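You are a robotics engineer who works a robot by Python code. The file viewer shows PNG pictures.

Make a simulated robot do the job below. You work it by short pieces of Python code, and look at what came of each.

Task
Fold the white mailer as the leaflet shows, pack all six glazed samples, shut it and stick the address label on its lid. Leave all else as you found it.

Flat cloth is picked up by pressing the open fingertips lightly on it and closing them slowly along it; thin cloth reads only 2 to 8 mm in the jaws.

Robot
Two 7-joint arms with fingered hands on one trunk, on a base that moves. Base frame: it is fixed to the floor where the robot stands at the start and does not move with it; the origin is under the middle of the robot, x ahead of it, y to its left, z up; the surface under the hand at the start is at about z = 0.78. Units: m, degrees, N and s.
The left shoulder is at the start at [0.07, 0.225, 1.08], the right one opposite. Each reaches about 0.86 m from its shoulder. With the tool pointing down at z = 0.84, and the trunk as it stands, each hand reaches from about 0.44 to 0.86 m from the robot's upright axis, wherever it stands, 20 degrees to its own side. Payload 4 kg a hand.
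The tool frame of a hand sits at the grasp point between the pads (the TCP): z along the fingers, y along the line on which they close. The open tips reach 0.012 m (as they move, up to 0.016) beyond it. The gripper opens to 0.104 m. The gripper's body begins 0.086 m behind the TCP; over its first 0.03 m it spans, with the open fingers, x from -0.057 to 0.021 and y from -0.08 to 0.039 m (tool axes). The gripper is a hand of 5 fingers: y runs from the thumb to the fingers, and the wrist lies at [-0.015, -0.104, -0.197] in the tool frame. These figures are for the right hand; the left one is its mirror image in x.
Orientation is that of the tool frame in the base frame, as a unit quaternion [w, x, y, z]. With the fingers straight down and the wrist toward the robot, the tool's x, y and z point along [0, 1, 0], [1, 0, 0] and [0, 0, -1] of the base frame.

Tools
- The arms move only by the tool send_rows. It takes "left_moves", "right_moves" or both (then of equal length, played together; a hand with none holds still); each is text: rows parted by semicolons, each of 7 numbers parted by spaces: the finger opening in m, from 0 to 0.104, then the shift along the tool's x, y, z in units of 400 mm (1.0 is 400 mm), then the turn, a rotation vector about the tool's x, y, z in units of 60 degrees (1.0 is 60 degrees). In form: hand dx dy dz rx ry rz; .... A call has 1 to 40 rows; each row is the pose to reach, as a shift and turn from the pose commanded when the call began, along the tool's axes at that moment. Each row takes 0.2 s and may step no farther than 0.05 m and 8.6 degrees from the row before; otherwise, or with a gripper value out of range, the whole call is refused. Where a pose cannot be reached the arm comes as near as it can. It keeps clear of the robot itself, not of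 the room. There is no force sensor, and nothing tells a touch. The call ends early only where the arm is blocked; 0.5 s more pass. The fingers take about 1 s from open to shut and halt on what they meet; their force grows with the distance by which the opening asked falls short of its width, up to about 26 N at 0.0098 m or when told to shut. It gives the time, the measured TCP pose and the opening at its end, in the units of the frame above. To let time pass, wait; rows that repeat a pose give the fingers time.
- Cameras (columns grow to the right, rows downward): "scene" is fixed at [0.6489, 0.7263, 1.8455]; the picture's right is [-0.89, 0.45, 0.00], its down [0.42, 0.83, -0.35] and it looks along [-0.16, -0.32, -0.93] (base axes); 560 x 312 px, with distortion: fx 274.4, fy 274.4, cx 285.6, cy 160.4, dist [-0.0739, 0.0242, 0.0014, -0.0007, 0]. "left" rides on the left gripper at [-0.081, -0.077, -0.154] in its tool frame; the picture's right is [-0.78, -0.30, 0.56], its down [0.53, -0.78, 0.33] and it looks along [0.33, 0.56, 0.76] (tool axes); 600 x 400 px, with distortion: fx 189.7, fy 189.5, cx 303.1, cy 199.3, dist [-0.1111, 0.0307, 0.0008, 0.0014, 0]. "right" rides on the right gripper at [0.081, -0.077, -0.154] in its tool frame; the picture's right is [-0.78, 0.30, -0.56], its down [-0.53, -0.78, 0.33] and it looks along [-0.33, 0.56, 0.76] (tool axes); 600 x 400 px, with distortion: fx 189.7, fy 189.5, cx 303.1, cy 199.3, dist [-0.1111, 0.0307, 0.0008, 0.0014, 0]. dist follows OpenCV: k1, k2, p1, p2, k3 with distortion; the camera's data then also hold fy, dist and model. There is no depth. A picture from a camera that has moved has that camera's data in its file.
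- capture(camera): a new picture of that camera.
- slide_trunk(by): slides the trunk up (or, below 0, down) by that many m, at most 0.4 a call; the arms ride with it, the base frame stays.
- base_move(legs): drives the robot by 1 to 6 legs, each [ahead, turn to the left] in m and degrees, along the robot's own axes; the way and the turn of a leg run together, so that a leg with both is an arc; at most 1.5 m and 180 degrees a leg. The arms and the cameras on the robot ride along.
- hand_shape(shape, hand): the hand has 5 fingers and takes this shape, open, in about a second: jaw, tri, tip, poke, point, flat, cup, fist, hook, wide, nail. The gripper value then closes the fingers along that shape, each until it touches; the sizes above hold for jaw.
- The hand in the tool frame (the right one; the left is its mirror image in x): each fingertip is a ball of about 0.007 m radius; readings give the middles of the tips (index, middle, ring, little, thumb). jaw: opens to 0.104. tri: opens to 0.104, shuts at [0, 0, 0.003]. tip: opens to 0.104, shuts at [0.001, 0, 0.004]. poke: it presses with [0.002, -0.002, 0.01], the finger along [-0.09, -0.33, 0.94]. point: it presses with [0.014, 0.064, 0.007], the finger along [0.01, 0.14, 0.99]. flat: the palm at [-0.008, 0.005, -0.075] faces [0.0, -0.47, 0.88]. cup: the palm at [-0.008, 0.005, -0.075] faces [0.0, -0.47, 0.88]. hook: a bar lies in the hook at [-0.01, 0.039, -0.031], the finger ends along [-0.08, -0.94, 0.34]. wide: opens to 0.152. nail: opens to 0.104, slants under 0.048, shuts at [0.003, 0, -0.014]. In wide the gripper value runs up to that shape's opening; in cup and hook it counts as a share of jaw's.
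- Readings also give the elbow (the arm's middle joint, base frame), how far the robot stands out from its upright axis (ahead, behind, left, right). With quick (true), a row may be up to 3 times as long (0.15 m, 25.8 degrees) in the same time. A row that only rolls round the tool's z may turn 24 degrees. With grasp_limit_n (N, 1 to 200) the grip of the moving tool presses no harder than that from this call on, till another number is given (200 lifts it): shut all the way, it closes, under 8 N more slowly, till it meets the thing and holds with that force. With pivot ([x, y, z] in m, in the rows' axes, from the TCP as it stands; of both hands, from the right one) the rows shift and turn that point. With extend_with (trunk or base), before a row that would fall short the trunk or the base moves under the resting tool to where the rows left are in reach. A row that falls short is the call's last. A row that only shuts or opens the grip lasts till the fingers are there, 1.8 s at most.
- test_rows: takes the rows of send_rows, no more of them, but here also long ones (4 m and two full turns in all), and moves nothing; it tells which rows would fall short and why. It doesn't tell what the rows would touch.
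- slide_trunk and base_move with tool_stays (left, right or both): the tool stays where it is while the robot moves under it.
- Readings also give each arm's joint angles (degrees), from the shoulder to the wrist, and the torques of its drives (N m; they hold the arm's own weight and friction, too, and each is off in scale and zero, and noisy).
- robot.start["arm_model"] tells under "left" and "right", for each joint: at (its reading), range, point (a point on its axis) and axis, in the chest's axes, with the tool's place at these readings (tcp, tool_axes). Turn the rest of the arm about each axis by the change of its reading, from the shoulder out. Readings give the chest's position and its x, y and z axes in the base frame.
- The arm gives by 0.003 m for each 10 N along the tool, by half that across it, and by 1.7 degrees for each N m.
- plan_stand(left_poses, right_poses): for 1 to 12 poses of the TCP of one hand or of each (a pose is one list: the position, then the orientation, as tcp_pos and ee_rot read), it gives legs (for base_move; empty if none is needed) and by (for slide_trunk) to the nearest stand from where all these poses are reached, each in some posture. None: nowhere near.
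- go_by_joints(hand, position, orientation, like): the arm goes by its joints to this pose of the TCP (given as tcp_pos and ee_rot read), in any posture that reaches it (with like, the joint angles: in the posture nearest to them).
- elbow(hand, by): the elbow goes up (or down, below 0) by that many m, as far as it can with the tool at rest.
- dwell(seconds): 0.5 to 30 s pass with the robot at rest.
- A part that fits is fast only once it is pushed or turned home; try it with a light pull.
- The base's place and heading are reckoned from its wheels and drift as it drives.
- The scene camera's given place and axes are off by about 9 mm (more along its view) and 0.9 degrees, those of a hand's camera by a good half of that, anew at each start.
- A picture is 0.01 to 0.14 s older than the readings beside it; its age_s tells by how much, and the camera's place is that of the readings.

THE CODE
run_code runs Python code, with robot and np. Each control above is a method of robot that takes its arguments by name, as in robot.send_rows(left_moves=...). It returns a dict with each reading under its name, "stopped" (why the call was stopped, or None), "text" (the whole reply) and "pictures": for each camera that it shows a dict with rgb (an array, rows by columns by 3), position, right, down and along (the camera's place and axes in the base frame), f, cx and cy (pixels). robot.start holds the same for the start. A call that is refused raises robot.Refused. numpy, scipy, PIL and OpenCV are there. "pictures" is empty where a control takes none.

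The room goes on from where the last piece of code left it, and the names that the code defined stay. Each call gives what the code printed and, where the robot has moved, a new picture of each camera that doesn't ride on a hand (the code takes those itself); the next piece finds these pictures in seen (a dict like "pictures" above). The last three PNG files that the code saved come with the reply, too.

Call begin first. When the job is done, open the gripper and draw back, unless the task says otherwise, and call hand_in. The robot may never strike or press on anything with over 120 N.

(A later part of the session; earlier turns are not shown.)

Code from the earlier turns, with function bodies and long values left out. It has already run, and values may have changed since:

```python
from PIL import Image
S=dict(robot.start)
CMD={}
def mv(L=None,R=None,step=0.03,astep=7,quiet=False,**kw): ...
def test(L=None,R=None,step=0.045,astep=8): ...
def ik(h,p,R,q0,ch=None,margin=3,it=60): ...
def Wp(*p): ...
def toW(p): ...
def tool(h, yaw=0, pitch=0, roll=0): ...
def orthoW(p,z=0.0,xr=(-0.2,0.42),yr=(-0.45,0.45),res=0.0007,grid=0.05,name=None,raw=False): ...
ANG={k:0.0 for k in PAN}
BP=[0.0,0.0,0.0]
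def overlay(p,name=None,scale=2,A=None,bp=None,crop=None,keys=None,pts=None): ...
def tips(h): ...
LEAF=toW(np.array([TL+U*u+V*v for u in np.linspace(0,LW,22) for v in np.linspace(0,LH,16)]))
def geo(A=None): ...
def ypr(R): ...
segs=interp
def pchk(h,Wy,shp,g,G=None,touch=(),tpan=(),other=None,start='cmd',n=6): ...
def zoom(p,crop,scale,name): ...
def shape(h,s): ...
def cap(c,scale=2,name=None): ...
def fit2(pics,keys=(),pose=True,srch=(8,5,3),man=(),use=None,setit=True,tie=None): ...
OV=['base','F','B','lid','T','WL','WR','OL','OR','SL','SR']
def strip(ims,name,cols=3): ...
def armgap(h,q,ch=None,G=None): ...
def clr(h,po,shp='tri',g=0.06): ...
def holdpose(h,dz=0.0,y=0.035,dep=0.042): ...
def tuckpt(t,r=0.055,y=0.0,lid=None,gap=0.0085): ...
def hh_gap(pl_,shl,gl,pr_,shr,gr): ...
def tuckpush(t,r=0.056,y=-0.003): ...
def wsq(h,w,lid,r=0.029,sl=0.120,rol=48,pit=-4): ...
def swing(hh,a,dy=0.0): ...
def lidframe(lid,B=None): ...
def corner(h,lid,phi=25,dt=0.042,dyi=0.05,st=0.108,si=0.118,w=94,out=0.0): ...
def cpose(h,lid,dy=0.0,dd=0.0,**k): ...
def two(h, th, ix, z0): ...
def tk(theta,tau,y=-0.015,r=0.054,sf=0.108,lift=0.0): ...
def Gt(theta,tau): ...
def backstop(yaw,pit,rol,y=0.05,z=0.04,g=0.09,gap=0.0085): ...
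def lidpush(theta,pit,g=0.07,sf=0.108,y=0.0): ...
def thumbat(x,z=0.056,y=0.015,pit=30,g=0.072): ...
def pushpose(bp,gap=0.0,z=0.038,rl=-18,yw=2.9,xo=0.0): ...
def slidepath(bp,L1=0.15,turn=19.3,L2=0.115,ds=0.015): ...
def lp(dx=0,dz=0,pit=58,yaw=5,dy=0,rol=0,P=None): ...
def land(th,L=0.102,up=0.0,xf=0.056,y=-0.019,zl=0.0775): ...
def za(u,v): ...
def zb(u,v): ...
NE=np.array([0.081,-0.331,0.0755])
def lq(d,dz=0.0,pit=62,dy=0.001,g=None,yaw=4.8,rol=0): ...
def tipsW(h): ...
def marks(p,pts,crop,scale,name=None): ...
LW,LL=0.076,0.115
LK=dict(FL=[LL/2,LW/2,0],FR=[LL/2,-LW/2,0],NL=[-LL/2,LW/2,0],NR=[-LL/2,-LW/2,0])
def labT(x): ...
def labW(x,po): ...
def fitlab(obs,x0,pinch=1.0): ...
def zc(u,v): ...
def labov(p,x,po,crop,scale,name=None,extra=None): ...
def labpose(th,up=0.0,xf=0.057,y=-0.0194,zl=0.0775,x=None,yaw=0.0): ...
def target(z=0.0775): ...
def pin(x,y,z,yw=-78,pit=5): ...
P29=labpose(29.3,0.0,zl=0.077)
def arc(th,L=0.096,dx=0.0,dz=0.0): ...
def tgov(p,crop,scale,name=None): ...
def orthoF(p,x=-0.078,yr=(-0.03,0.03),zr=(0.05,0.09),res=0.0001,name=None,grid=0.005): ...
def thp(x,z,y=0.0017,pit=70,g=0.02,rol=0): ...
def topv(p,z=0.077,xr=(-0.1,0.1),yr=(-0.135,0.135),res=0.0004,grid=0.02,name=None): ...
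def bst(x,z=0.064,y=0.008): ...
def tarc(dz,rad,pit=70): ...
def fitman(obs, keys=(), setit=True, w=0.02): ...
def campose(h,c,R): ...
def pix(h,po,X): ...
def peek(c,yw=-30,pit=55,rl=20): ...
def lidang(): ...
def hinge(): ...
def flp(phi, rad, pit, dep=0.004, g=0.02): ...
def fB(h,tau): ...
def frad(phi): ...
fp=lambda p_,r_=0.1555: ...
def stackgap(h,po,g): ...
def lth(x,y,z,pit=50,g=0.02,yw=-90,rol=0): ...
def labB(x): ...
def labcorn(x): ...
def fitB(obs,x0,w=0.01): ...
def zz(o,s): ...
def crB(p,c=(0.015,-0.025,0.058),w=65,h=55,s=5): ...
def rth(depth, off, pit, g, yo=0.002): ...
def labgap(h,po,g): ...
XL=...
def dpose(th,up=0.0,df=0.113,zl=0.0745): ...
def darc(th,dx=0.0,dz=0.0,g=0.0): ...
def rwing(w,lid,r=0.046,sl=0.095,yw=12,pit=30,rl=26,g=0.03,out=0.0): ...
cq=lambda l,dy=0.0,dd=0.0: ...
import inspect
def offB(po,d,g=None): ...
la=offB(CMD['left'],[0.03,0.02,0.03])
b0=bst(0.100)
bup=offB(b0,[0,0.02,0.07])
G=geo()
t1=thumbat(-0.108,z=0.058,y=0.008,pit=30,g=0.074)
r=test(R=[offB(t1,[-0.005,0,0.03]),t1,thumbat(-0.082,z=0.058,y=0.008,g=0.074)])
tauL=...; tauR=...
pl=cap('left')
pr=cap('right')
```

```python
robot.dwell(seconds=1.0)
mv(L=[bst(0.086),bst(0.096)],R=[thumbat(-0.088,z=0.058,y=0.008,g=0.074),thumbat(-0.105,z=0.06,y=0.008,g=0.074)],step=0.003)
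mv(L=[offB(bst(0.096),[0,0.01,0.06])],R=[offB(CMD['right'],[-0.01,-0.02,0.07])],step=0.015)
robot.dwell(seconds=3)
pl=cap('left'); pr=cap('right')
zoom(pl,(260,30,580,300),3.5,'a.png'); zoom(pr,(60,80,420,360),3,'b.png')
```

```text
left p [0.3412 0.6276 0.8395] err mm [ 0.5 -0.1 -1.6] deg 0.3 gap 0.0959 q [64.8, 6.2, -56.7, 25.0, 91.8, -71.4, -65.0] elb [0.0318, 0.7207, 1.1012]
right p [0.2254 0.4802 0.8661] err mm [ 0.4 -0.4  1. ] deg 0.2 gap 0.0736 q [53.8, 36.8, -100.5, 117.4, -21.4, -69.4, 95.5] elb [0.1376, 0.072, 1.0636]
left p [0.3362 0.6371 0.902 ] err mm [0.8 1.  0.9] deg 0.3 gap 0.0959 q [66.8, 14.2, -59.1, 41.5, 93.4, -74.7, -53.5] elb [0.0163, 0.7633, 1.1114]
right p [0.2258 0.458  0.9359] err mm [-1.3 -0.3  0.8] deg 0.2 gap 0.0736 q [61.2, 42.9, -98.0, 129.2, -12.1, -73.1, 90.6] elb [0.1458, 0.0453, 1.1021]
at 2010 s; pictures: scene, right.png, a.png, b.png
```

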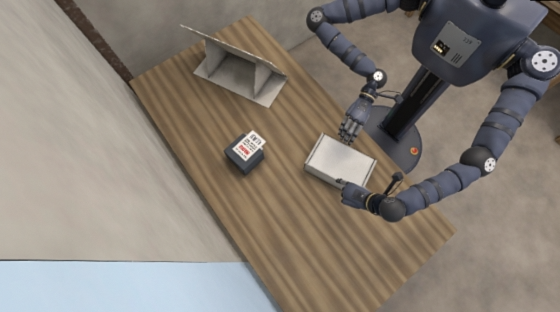

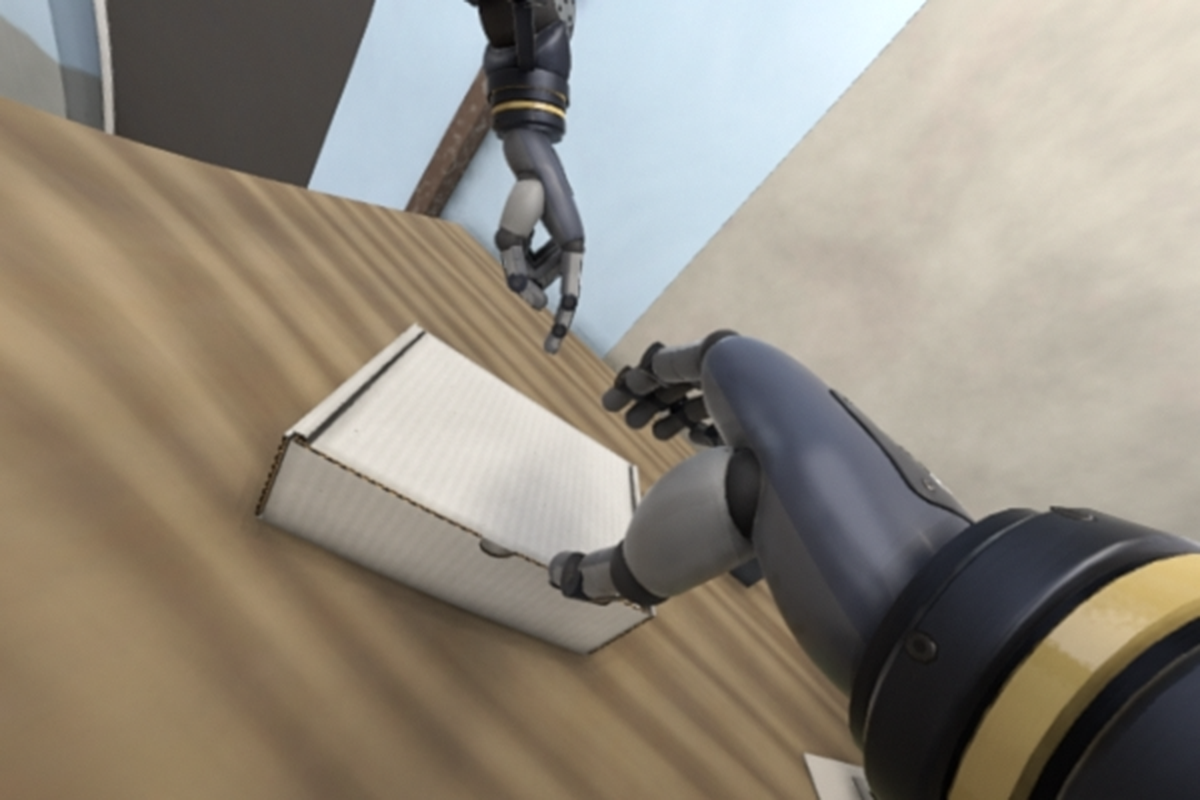

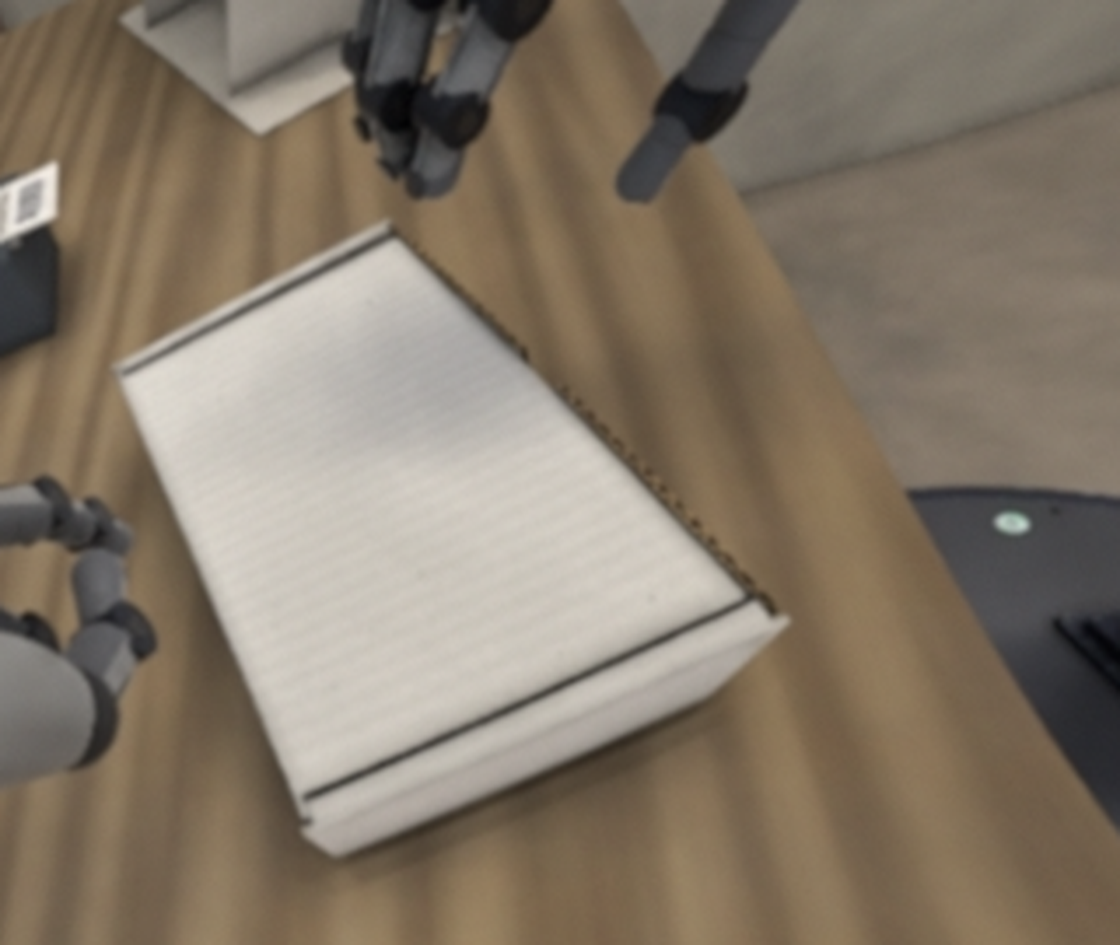

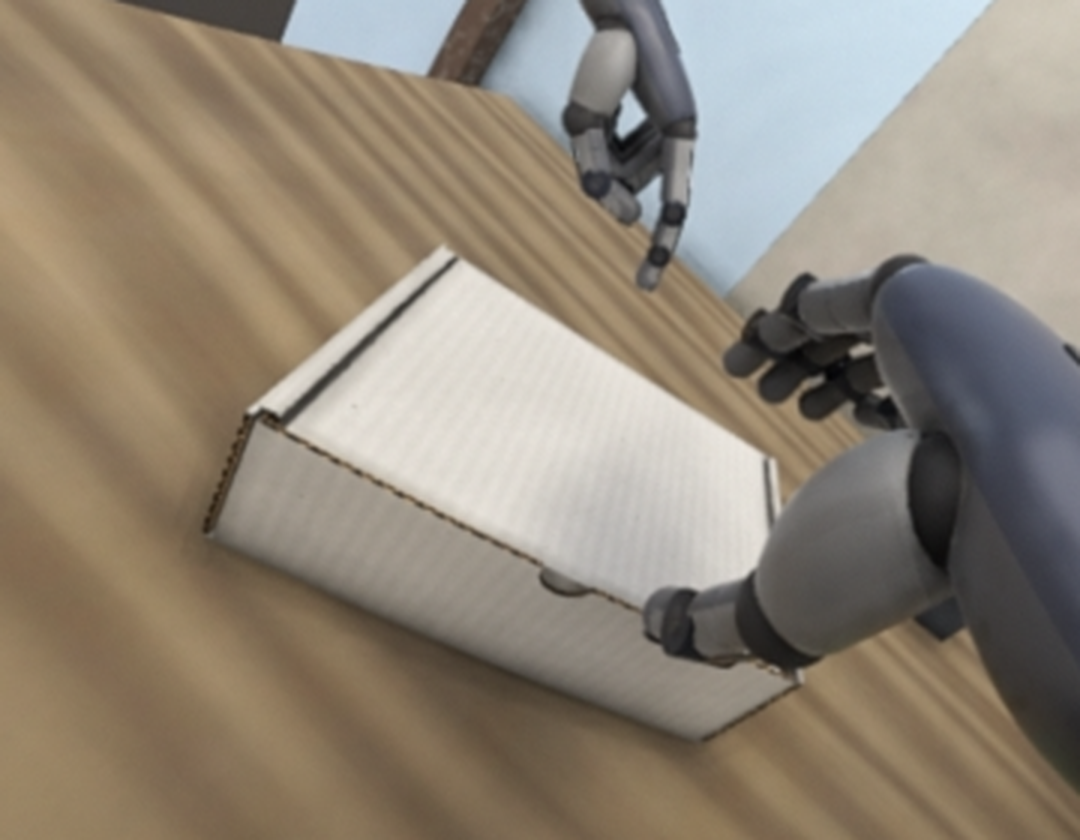

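```python
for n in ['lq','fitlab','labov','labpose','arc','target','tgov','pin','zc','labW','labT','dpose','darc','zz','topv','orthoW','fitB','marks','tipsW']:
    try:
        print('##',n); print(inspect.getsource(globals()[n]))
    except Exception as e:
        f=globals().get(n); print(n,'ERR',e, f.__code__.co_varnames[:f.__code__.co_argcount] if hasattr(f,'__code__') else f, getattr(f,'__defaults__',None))
print('XL',XL,'NE',NE,'LK',LK,'LL',LL,'LW',LW)
print('P29',P29)
ANG['F']=90; ANG['B']=90; ANG['lid']=91.2
fit2([pl,pr],(),srch=(4,3),use=['F','OL','OR','B'],setit=False)
overlay(pl,'a.png',3.5,keys=['base','F','B','lid','OL','OR','SL','SR'],crop=(260,30,580,300)); overlay(pr,'b.png',3,keys=['base','F','B','lid','OL','OR','SL','SR'],crop=(60,80,420,360))
```

```text
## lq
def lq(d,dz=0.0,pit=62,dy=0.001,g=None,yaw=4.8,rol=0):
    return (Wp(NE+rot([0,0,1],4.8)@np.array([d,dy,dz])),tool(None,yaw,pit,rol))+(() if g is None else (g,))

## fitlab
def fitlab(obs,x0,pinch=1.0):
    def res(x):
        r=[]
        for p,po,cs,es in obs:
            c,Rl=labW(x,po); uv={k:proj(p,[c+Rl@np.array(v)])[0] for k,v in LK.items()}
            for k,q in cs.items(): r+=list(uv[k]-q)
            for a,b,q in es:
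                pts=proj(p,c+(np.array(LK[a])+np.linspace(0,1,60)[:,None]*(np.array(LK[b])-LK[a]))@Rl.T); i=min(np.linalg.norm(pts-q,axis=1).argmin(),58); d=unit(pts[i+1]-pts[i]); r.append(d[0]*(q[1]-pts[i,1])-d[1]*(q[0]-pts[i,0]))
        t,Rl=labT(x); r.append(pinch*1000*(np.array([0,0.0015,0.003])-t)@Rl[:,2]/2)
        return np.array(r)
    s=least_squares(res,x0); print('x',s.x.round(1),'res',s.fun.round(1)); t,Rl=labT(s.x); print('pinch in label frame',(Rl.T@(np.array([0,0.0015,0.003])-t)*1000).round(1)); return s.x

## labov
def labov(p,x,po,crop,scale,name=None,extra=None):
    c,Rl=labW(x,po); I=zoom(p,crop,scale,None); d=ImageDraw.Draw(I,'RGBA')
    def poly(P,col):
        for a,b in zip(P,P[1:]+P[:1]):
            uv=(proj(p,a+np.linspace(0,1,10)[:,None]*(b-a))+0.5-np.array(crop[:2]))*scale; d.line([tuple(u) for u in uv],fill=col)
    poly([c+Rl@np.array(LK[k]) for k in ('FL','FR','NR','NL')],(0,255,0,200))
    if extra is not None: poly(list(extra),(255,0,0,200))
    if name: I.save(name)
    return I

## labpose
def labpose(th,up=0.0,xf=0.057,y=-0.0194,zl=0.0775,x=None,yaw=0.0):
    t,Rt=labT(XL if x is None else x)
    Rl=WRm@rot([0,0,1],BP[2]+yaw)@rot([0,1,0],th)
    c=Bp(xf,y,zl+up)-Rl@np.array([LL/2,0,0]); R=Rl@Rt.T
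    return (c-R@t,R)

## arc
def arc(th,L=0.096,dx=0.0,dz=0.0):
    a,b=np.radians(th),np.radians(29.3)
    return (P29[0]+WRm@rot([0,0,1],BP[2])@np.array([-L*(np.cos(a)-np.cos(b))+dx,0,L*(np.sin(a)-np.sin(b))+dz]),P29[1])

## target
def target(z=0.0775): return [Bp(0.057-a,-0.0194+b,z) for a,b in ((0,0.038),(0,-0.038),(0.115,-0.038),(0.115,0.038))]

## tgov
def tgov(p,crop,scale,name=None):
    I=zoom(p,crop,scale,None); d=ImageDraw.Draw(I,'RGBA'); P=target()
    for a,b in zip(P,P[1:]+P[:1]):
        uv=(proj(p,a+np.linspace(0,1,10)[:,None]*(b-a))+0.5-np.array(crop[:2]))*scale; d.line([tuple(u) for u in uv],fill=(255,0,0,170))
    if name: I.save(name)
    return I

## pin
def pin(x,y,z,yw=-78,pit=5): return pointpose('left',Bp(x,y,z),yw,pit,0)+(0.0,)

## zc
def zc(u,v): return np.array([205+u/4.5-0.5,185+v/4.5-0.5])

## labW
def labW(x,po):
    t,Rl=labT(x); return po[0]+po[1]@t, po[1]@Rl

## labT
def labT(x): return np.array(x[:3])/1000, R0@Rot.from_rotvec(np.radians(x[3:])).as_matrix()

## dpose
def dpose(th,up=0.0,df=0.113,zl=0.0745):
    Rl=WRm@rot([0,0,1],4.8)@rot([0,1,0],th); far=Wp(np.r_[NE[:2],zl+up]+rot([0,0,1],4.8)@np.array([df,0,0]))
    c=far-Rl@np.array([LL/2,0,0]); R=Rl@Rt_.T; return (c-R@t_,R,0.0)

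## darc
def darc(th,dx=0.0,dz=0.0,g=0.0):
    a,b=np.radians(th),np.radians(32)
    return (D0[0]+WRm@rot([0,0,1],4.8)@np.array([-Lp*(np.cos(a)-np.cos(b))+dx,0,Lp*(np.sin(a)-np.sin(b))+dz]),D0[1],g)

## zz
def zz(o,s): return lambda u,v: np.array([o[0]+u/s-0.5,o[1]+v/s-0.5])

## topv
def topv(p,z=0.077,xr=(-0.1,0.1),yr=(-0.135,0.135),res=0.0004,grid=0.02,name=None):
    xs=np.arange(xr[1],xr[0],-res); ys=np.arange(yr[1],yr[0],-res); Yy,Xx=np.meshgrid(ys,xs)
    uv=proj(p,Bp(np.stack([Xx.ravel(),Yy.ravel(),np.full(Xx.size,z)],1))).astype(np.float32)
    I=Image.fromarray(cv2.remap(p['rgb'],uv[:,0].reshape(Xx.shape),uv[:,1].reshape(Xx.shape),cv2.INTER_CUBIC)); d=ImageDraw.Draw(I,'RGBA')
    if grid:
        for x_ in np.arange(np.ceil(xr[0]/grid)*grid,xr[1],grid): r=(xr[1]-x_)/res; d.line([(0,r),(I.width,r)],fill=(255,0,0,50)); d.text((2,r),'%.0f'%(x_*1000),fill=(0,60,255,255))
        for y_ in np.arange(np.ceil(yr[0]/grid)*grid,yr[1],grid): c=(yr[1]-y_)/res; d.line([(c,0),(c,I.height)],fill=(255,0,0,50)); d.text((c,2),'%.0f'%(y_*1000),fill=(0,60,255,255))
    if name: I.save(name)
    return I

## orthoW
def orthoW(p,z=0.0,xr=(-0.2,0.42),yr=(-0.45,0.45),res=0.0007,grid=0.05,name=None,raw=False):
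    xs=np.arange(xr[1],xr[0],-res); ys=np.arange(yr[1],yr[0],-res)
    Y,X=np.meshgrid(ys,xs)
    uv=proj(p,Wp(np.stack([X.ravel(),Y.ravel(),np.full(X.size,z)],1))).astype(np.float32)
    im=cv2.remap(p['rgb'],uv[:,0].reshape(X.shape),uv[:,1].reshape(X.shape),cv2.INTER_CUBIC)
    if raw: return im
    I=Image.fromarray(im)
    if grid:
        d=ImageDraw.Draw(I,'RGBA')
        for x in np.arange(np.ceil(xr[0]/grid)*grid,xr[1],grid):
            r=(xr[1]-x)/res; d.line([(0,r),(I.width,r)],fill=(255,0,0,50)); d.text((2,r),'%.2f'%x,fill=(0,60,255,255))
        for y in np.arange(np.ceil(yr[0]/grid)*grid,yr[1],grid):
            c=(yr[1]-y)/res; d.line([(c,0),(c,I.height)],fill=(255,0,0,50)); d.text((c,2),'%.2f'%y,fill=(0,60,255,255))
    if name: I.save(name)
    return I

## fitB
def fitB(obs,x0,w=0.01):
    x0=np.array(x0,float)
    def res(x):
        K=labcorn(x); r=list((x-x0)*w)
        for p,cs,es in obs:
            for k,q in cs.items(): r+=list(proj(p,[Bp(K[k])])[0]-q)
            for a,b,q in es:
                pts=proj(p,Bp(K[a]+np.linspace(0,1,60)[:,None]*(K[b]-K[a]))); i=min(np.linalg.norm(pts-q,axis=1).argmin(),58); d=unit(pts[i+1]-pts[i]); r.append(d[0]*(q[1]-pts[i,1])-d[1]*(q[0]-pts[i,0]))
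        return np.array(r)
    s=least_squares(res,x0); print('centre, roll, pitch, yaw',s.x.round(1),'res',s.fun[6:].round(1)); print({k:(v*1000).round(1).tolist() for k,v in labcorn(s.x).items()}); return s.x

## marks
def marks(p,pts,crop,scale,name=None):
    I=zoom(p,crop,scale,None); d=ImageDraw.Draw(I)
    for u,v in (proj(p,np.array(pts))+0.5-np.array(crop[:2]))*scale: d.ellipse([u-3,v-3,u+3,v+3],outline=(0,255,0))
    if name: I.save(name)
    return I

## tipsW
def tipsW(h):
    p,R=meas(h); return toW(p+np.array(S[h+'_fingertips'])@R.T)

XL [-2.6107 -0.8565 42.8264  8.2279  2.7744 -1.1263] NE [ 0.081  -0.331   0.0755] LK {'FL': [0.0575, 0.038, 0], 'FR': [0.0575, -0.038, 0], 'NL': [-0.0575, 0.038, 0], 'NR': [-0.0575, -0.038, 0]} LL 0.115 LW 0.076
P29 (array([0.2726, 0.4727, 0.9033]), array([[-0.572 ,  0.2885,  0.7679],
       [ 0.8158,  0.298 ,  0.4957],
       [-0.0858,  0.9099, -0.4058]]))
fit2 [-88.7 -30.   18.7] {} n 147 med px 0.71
at 2010 s; pictures: a.png, b.png
```

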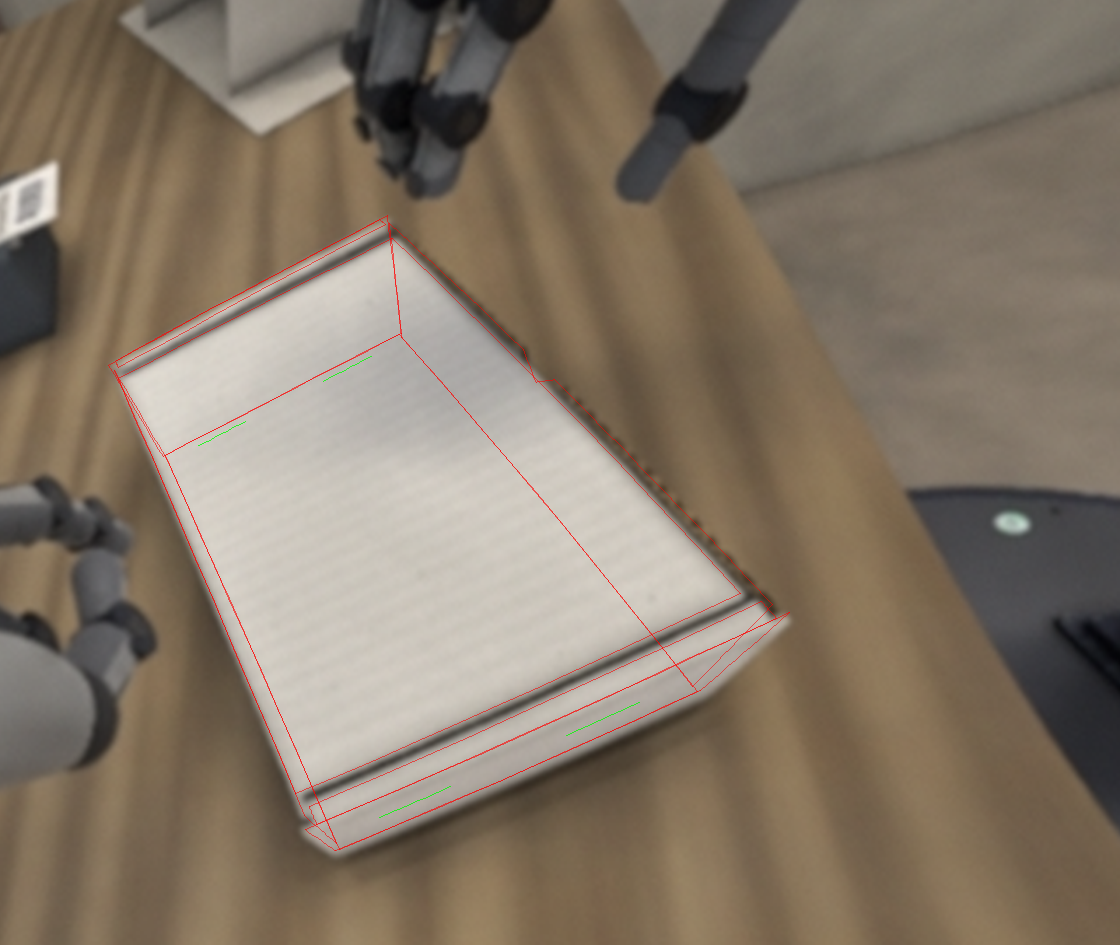

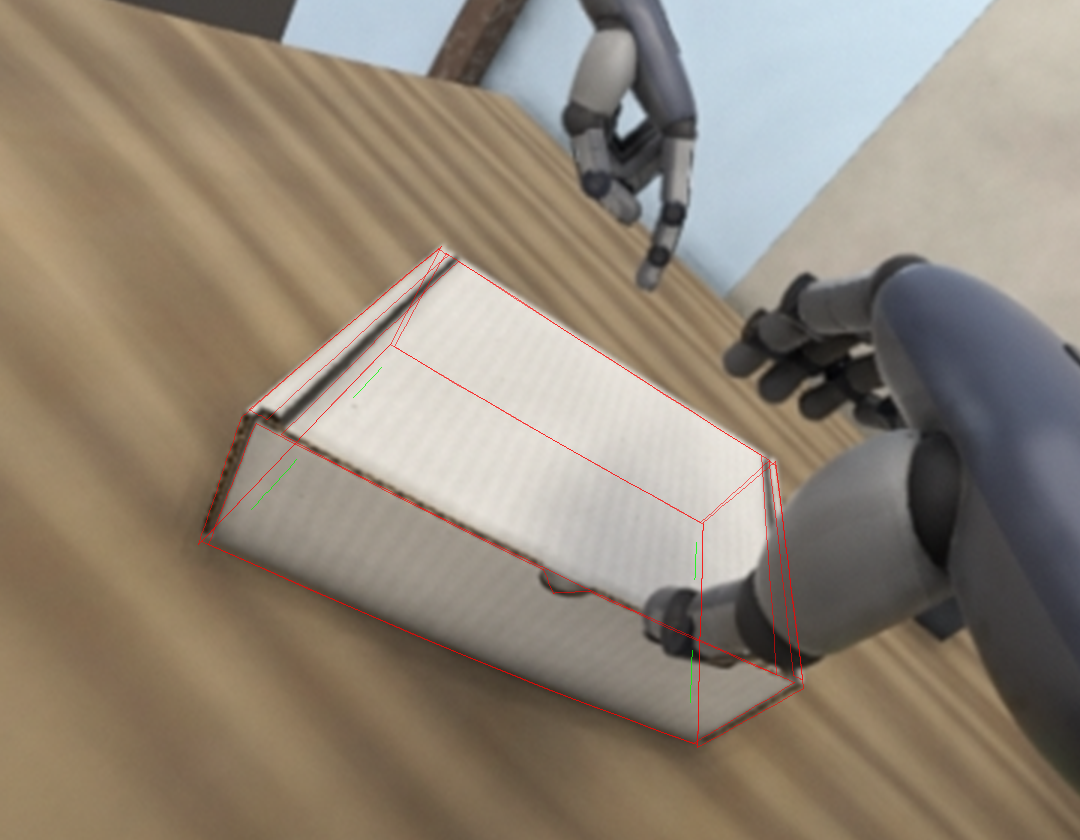

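```python
BP[:]=[-0.0905,-0.031,18.75]
import os,glob
print([(f,os.path.getsize(f)//1000) for f in sorted(glob.glob('*.png'),key=os.path.getmtime)])
LC=Wp(np.array([-0.12,-0.55,0.17]))
cand=[]
def consider(n,p):
    if isinstance(p,dict) and 'rgb' in p and 'along' in p:
        v=LC-np.array(p['position']); d=np.linalg.norm(v); c=v@np.array(p['along'])/d
        if c>0.75 and d<0.5: cand.append((n,round(d,2),round(c,2),toW(np.array(p['position'])).round(2).tolist()))
for n,v in list(globals().items()):
    consider(n,v)
    if isinstance(v,(list,tuple)) and len(v)<100:
        for i,e in enumerate(v): consider('%s[%d]'%(n,i),e)
    if isinstance(v,dict) and len(v)<100 and n!='__builtins__':
        for k,e in v.items(): consider('%s[%r]'%(n,k),e)
print(cand); print(LEAF.min(0),LEAF.max(0))
```

```text
[('o_floor.png', 641), ('leaf0.png', 991), ('leaf1.png', 922), ('leaf2.png', 419), ('o_scene.png', 347), ('m1.png', 507), ('o1.png', 545), ('o_right.png', 793), ('o_left.png', 700), ('m.png', 620), ('l1.png', 514), ('ov.png', 533), ('l0.png', 631), ('o2.png', 433), ('o.png', 312), ('z.png', 765), ('zs.png', 312), ('or.png', 537), ('ol.png', 325), ('zl.png', 242), ('zr.png', 541), ('st.png', 686), ('s.png', 817), ('r0.png', 711), ('r.png', 763), ('l.png', 695), ('scene.png', 598), ('c.png', 232), ('left.png', 653), ('right.png', 724), ('a.png', 589), ('b.png', 639)]
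[]
[-0.2439 -0.9002  0.0067] [ 0.0414 -0.4504  0.2697]
at 2010 s; pictures: none, as the robot has not moved
```

```python
print(os.getcwd())
for a,b in (('leaf0.png','a.png'),('leaf1.png','b.png'),('leaf2.png','c.png')):
    Image.open(a).save(b)
```

```text
/workdir/runs/start0
at 2010 s; pictures: a.png, b.png, c.png
```

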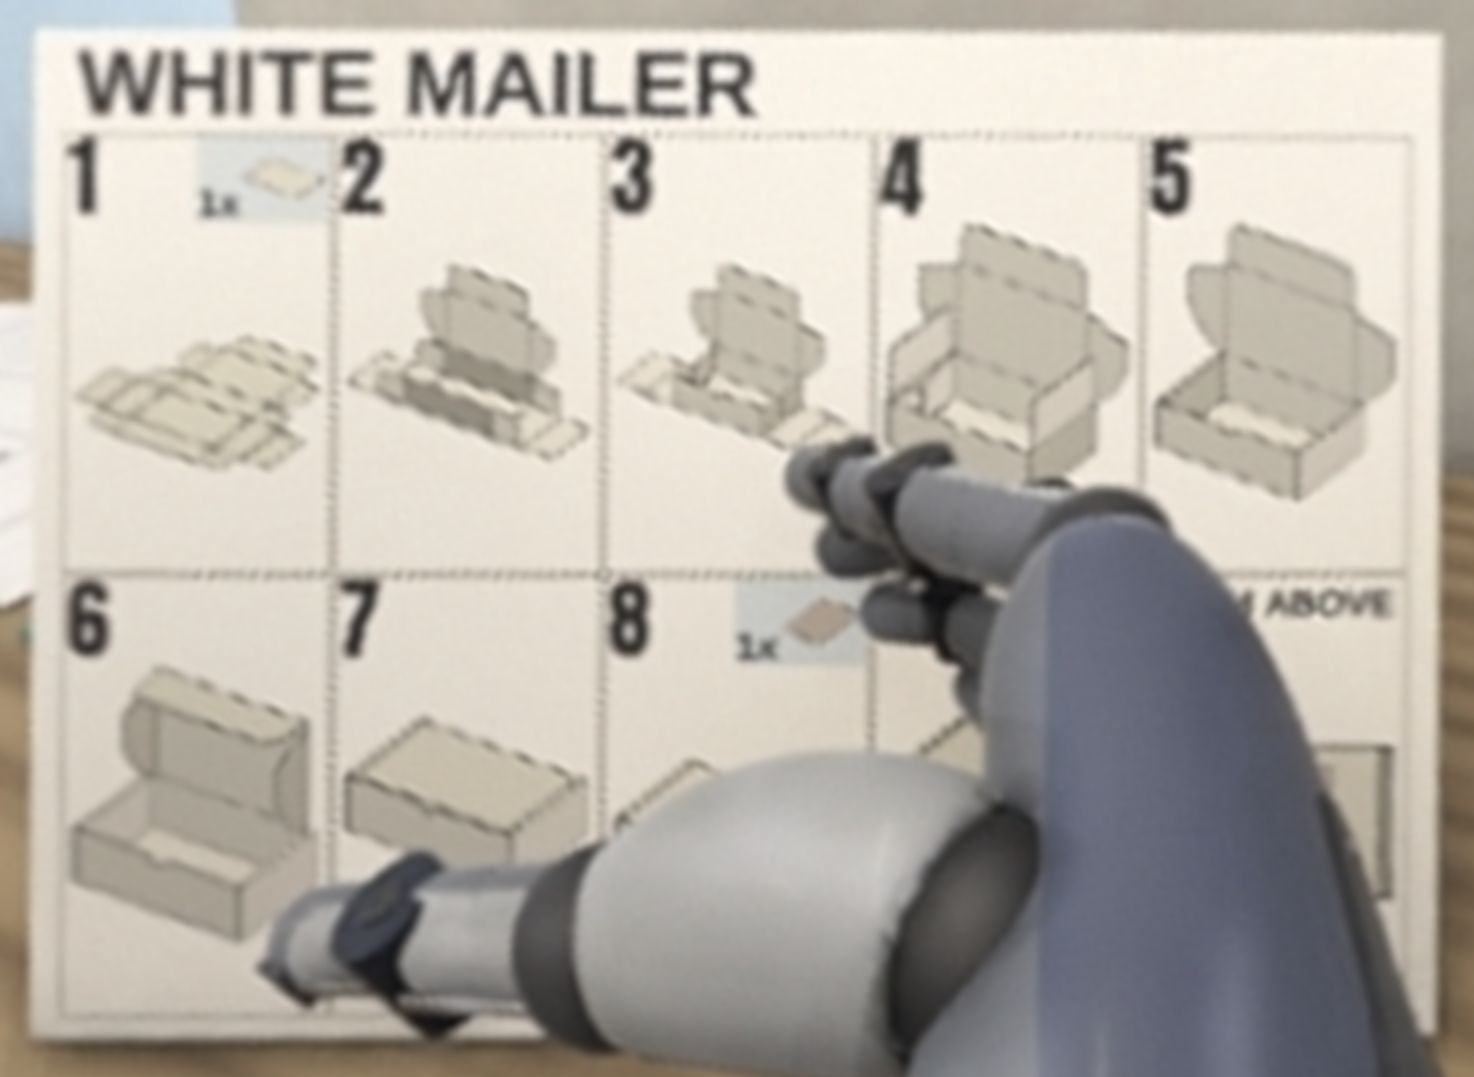

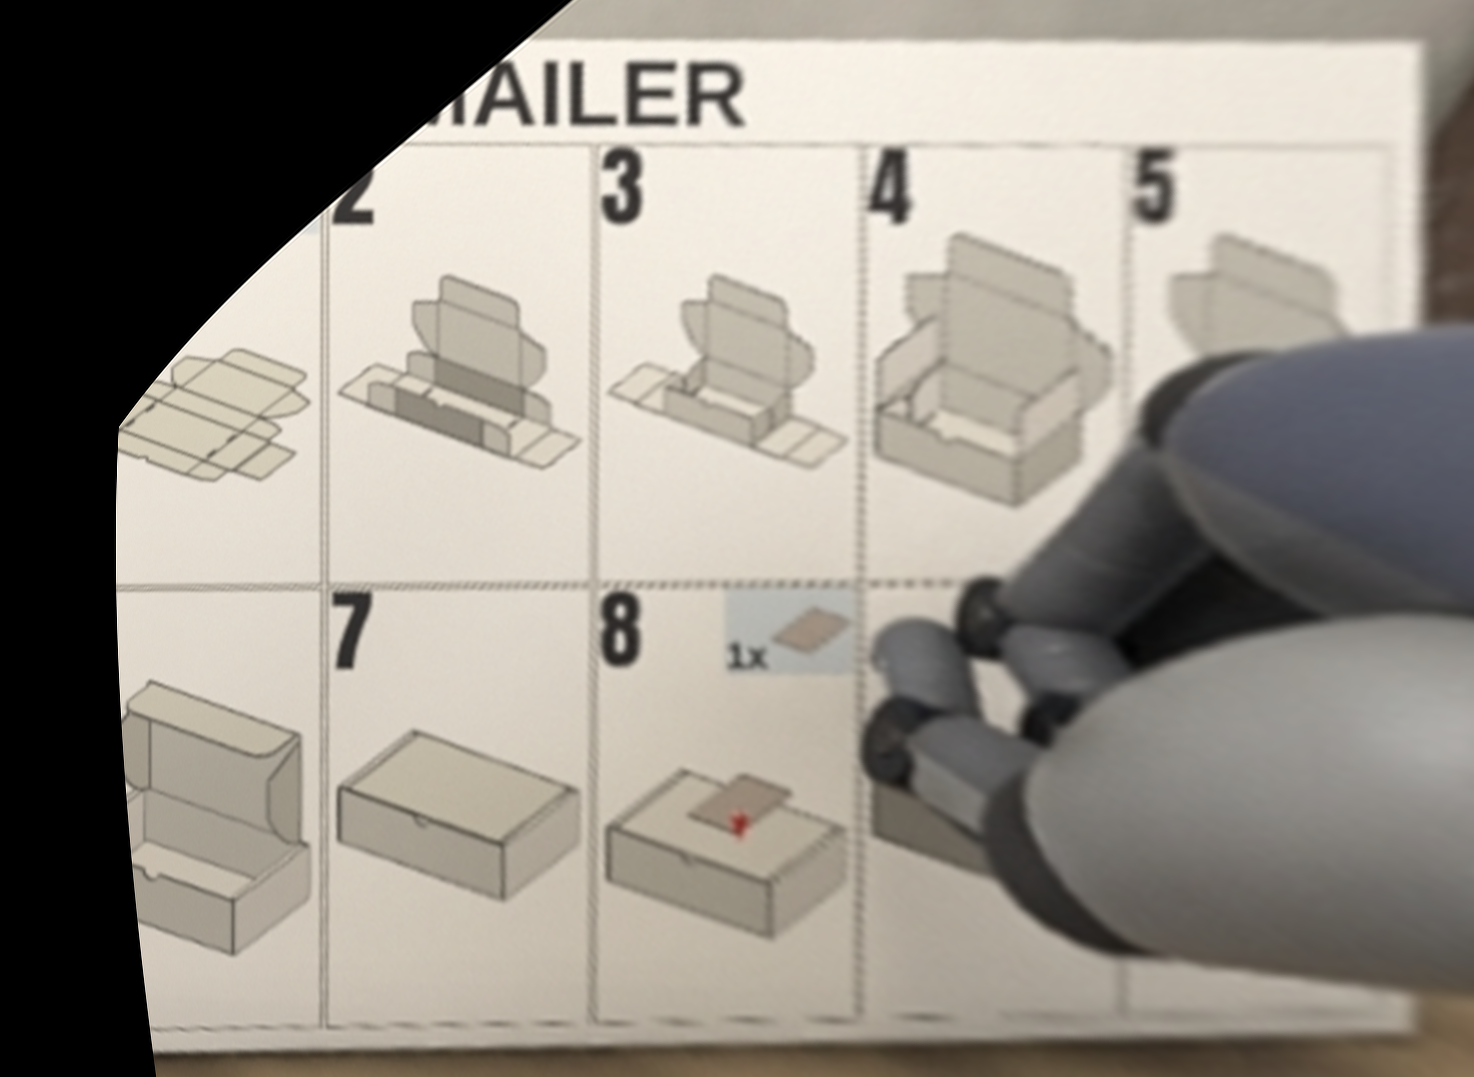

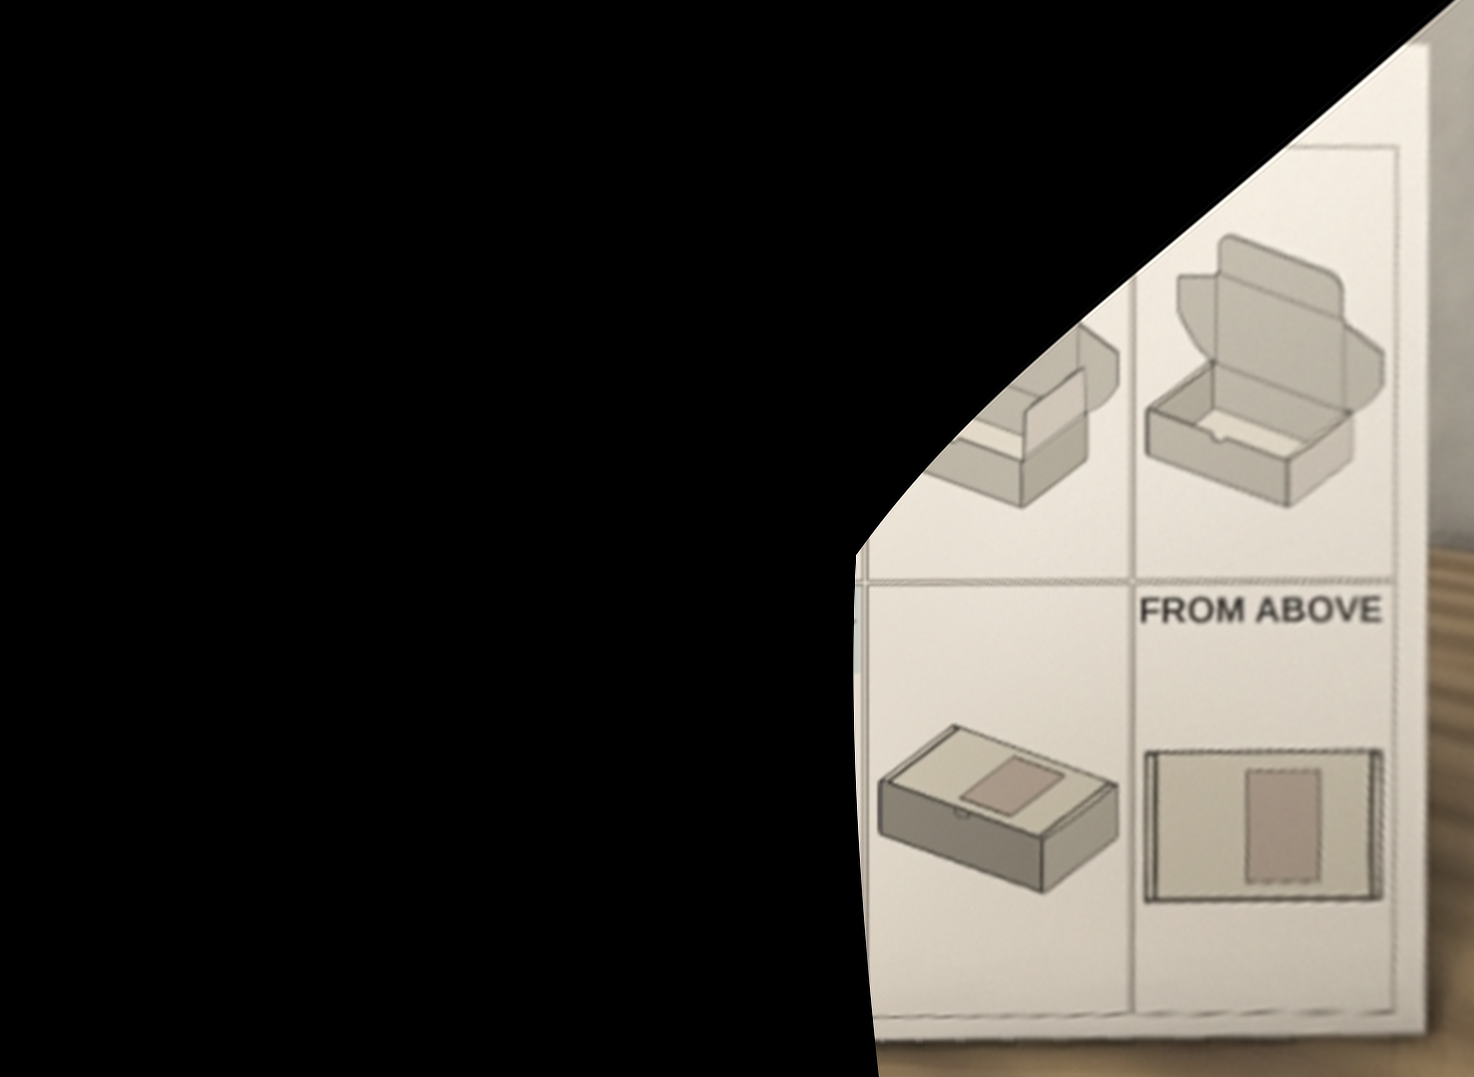

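```python
G=geo()
print(toW(CMD['right'][0]).round(3),np.round(ypr(CMD['right'][1]),1))
q1=(Wp([-0.08,-0.17,0.17]),tool(None,12,45,0),0.05)
q2=lq(-0.06,0.05,62,g=0.04); q3=lq(-0.035,0.0,62,g=0.03); q4=lq(0.010,0.0,62,g=0.024)
Wy=[q1,q2,q3,q4]
pchk('right',[w[:2] for w in Wy],'jaw',0.04,G)
q=np.array(S['right_joint angles'])
for seg in segs([w[:2] for w in Wy],4,CMD['right'][:2]):
    for po in seg:
        q,e=ik('right',po[0],po[1],q); 
    print(clr('right',po,'jaw',0.03),armgap('right',q),round(e,4),q.round(0))
r=test(R=Wy)
```

```text
[-0.161 -0.069  0.155] [ 0. 30.  0.]
gaps ['ttip 58', 'wrist 52', 'wrist 36', 'wrist 36']
(445, 180, 219) {'leaf': 185, 'box': 183, 'low': 186, 'elb': [-0.38, -0.5, 0.34]} 0.0 [ 58.  56. -96. 120. -34. -61. 106.]
(343, 70, 72) {'leaf': 56, 'box': 166, 'low': 76, 'elb': [-0.4, -0.51, 0.32]} 0.0001 [ 50.  56. -93.  83. -70. -56. 148.]
(318, 24, 82) {'leaf': 49, 'box': 151, 'low': 26, 'elb': [-0.38, -0.47, 0.29]} 0.0 [ 48.  47. -94.  67. -75. -57. 156.]
(273, -7, 97) {'leaf': 46, 'box': 141, 'low': 26, 'elb': [-0.35, -0.44, 0.28]} 0.0 [ 51.  40. -94.  55. -77. -53. 163.]
11 rows: every row is in reach
right fingertips at the last pose, as now bent (base frame): [[0.554, 0.274, 0.892], [0.559, 0.258, 0.892], [0.561, 0.241, 0.894], [0.555, 0.223, 0.902], [0.515, 0.254, 0.814]]
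at 2010 s; pictures: scene
```

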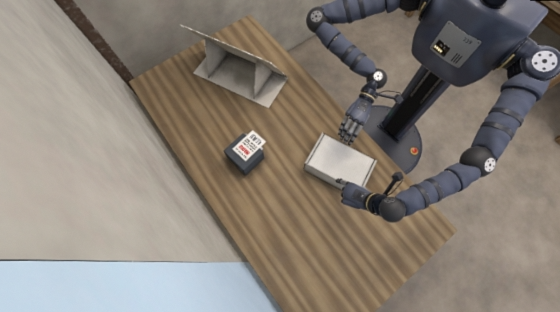

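```python
mv(R=[q1,q2],step=0.025)
print(armgap('right',S['right_joint angles']))
pr=cap('right'); pl=cap('left')
a=orthoW(pr,0.0752,(0.04,0.24),(-0.41,-0.23),0.0003,0.02); b=orthoW(pl,0.0752,(0.04,0.24),(-0.41,-0.23),0.0003,0.02)
strip([a,b],'a.png',2); zoom(pr,(150,120,400,340),4,'b.png')
```

```text
right p [0.463  0.2379 0.9038] err mm [-2.8 -2.9 -1.7] deg 0.2 gap 0.0398 q [50.2, 56.3, -93.3, 83.6, -70.0, -56.5, 148.0] elb [0.0909, -0.0235, 1.1033]
{'leaf': 54, 'box': 170, 'low': 76, 'elb': [-0.4, -0.51, 0.32]}
at 2013 s; pictures: scene, left.png, a.png, b.png
```

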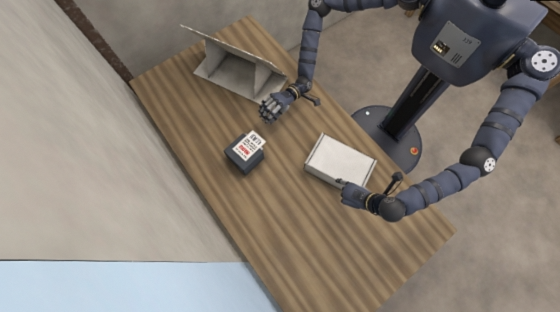

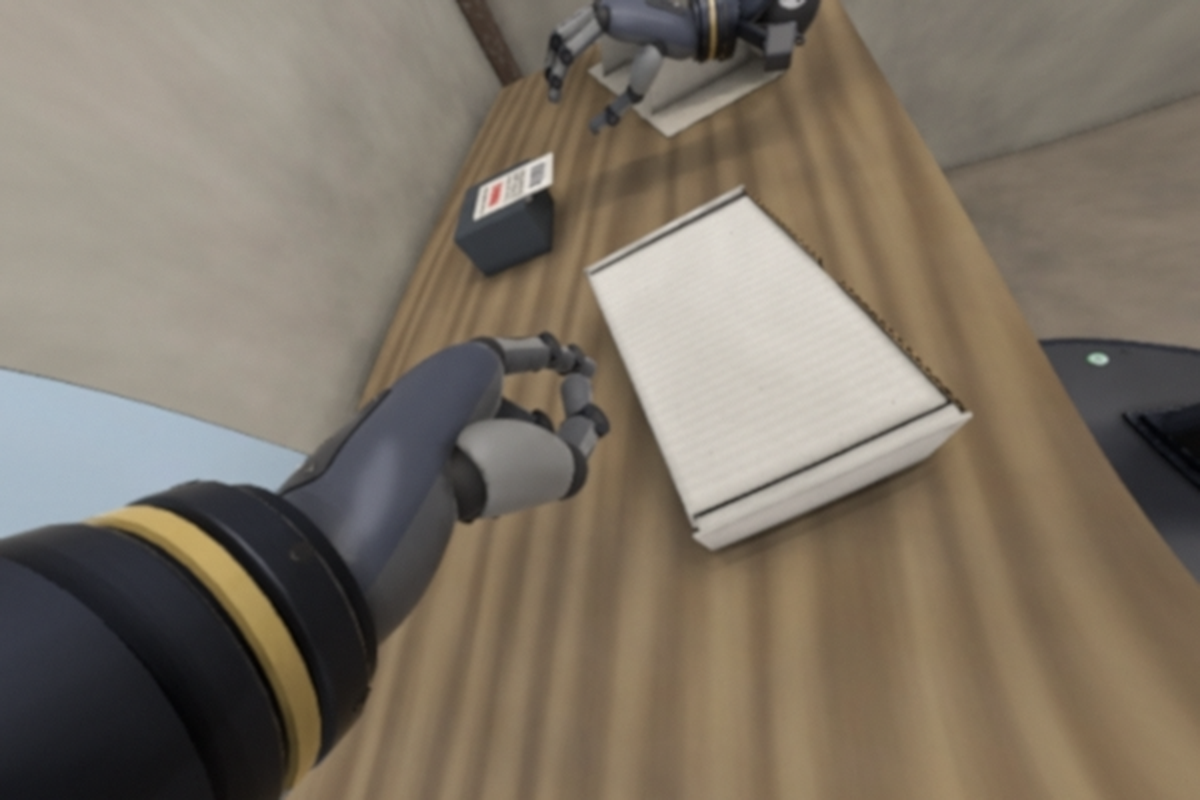

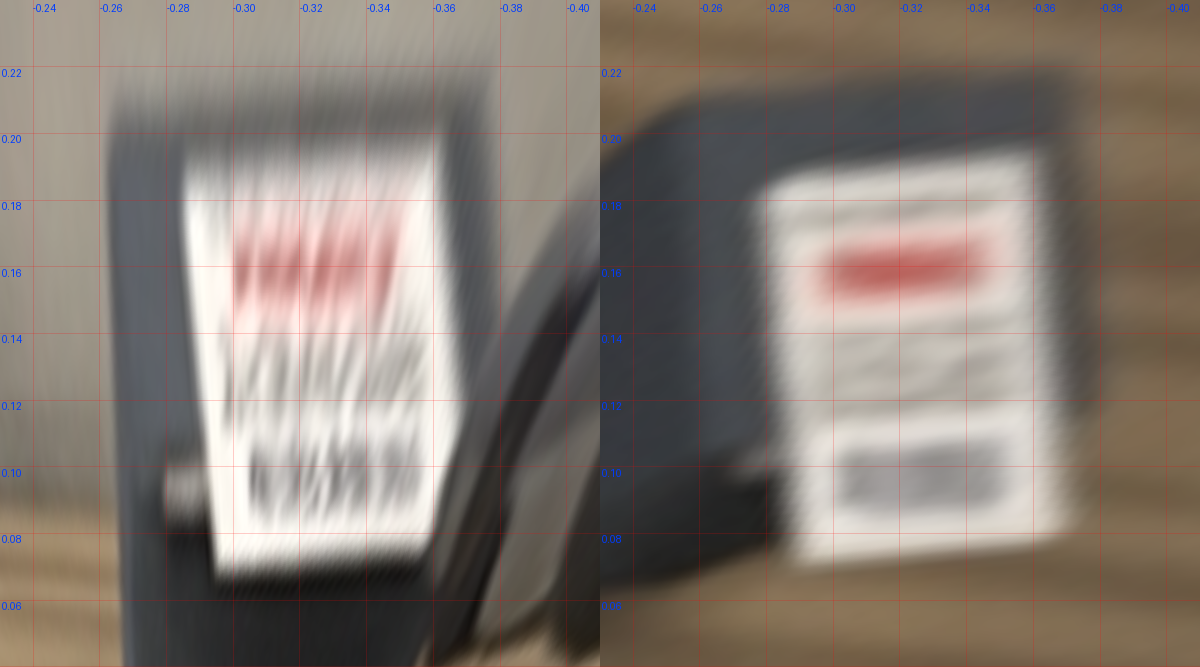

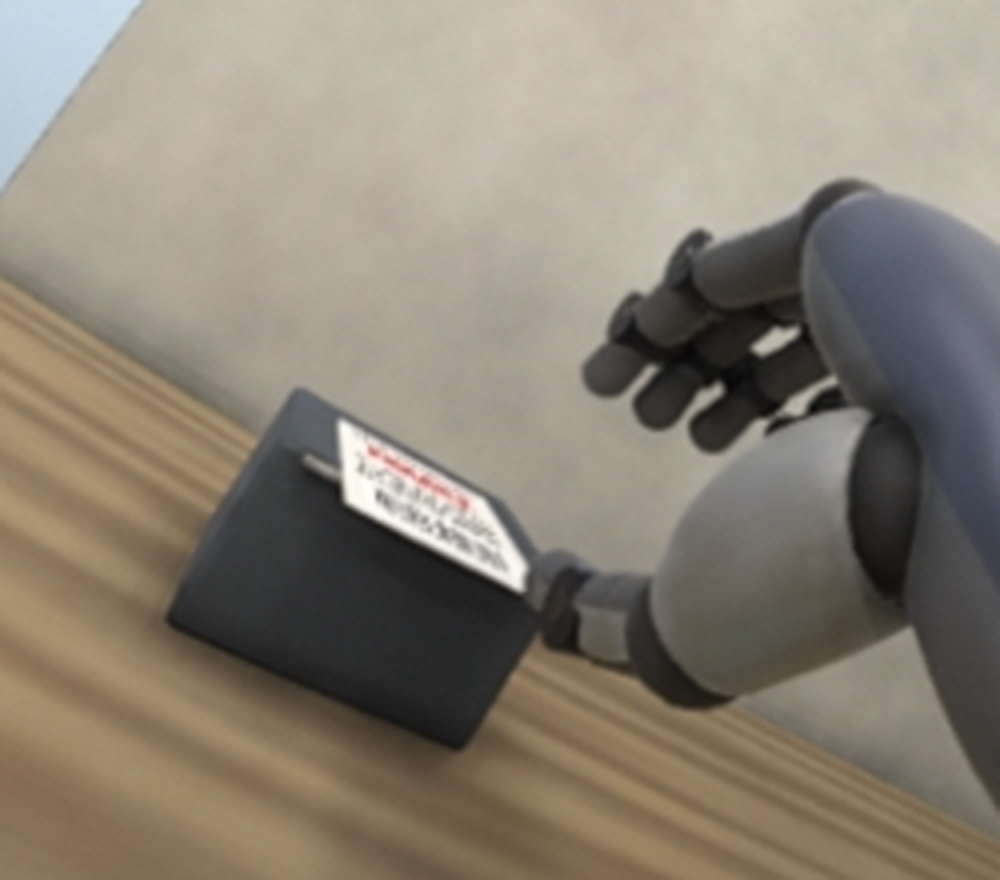

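```python
mv(R=[lq(-0.035,0.0,62,g=0.026)],step=0.012)
pr0=cap('right')
print((tipsW('right')*1000).round(1))
mv(R=[lq(0.006,0.0,62,g=0.024)],step=0.006)
print((tipsW('right')*1000).round(1))
pr=cap('right'); pl=cap('left')
strip([zoom(pr0,(205,165,355,300),4,None),zoom(pr,(205,165,355,300),4,None)],'a.png',2); zoom(pl,(215,50,325,145),8,'b.png')
```

```text
right p [0.4897 0.2472 0.8557] err mm [ 0.1 -1.3  0.2] deg 0.2 gap 0.0265 q [49.1, 46.8, -95.7, 67.7, -73.8, -57.5, 156.6] elb [0.1113, 0.0193, 1.0722]
[[  58.3 -327.2   91.8]
 [  59.4 -344.2   91.3]
 [  58.  -361.7   94.3]
 [  48.4 -377.8  102.6]
 [  37.7 -334.8   55.7]]
right p [0.5302 0.2605 0.8552] err mm [ 1.6 -0.7 -0.3] deg 0.2 gap 0.0255 q [51.4, 40.3, -95.1, 55.7, -76.0, -53.0, 162.2] elb [0.1252, 0.0516, 1.0613]
[[ 100.5 -323.7   90.5]
 [ 100.3 -341.4   90.9]
 [ 100.1 -357.9   93.3]
 [  91.5 -373.6   99.7]
 [  82.1 -331.3   56.6]]
at 2016 s; pictures: scene, left.png, a.png, b.png
```

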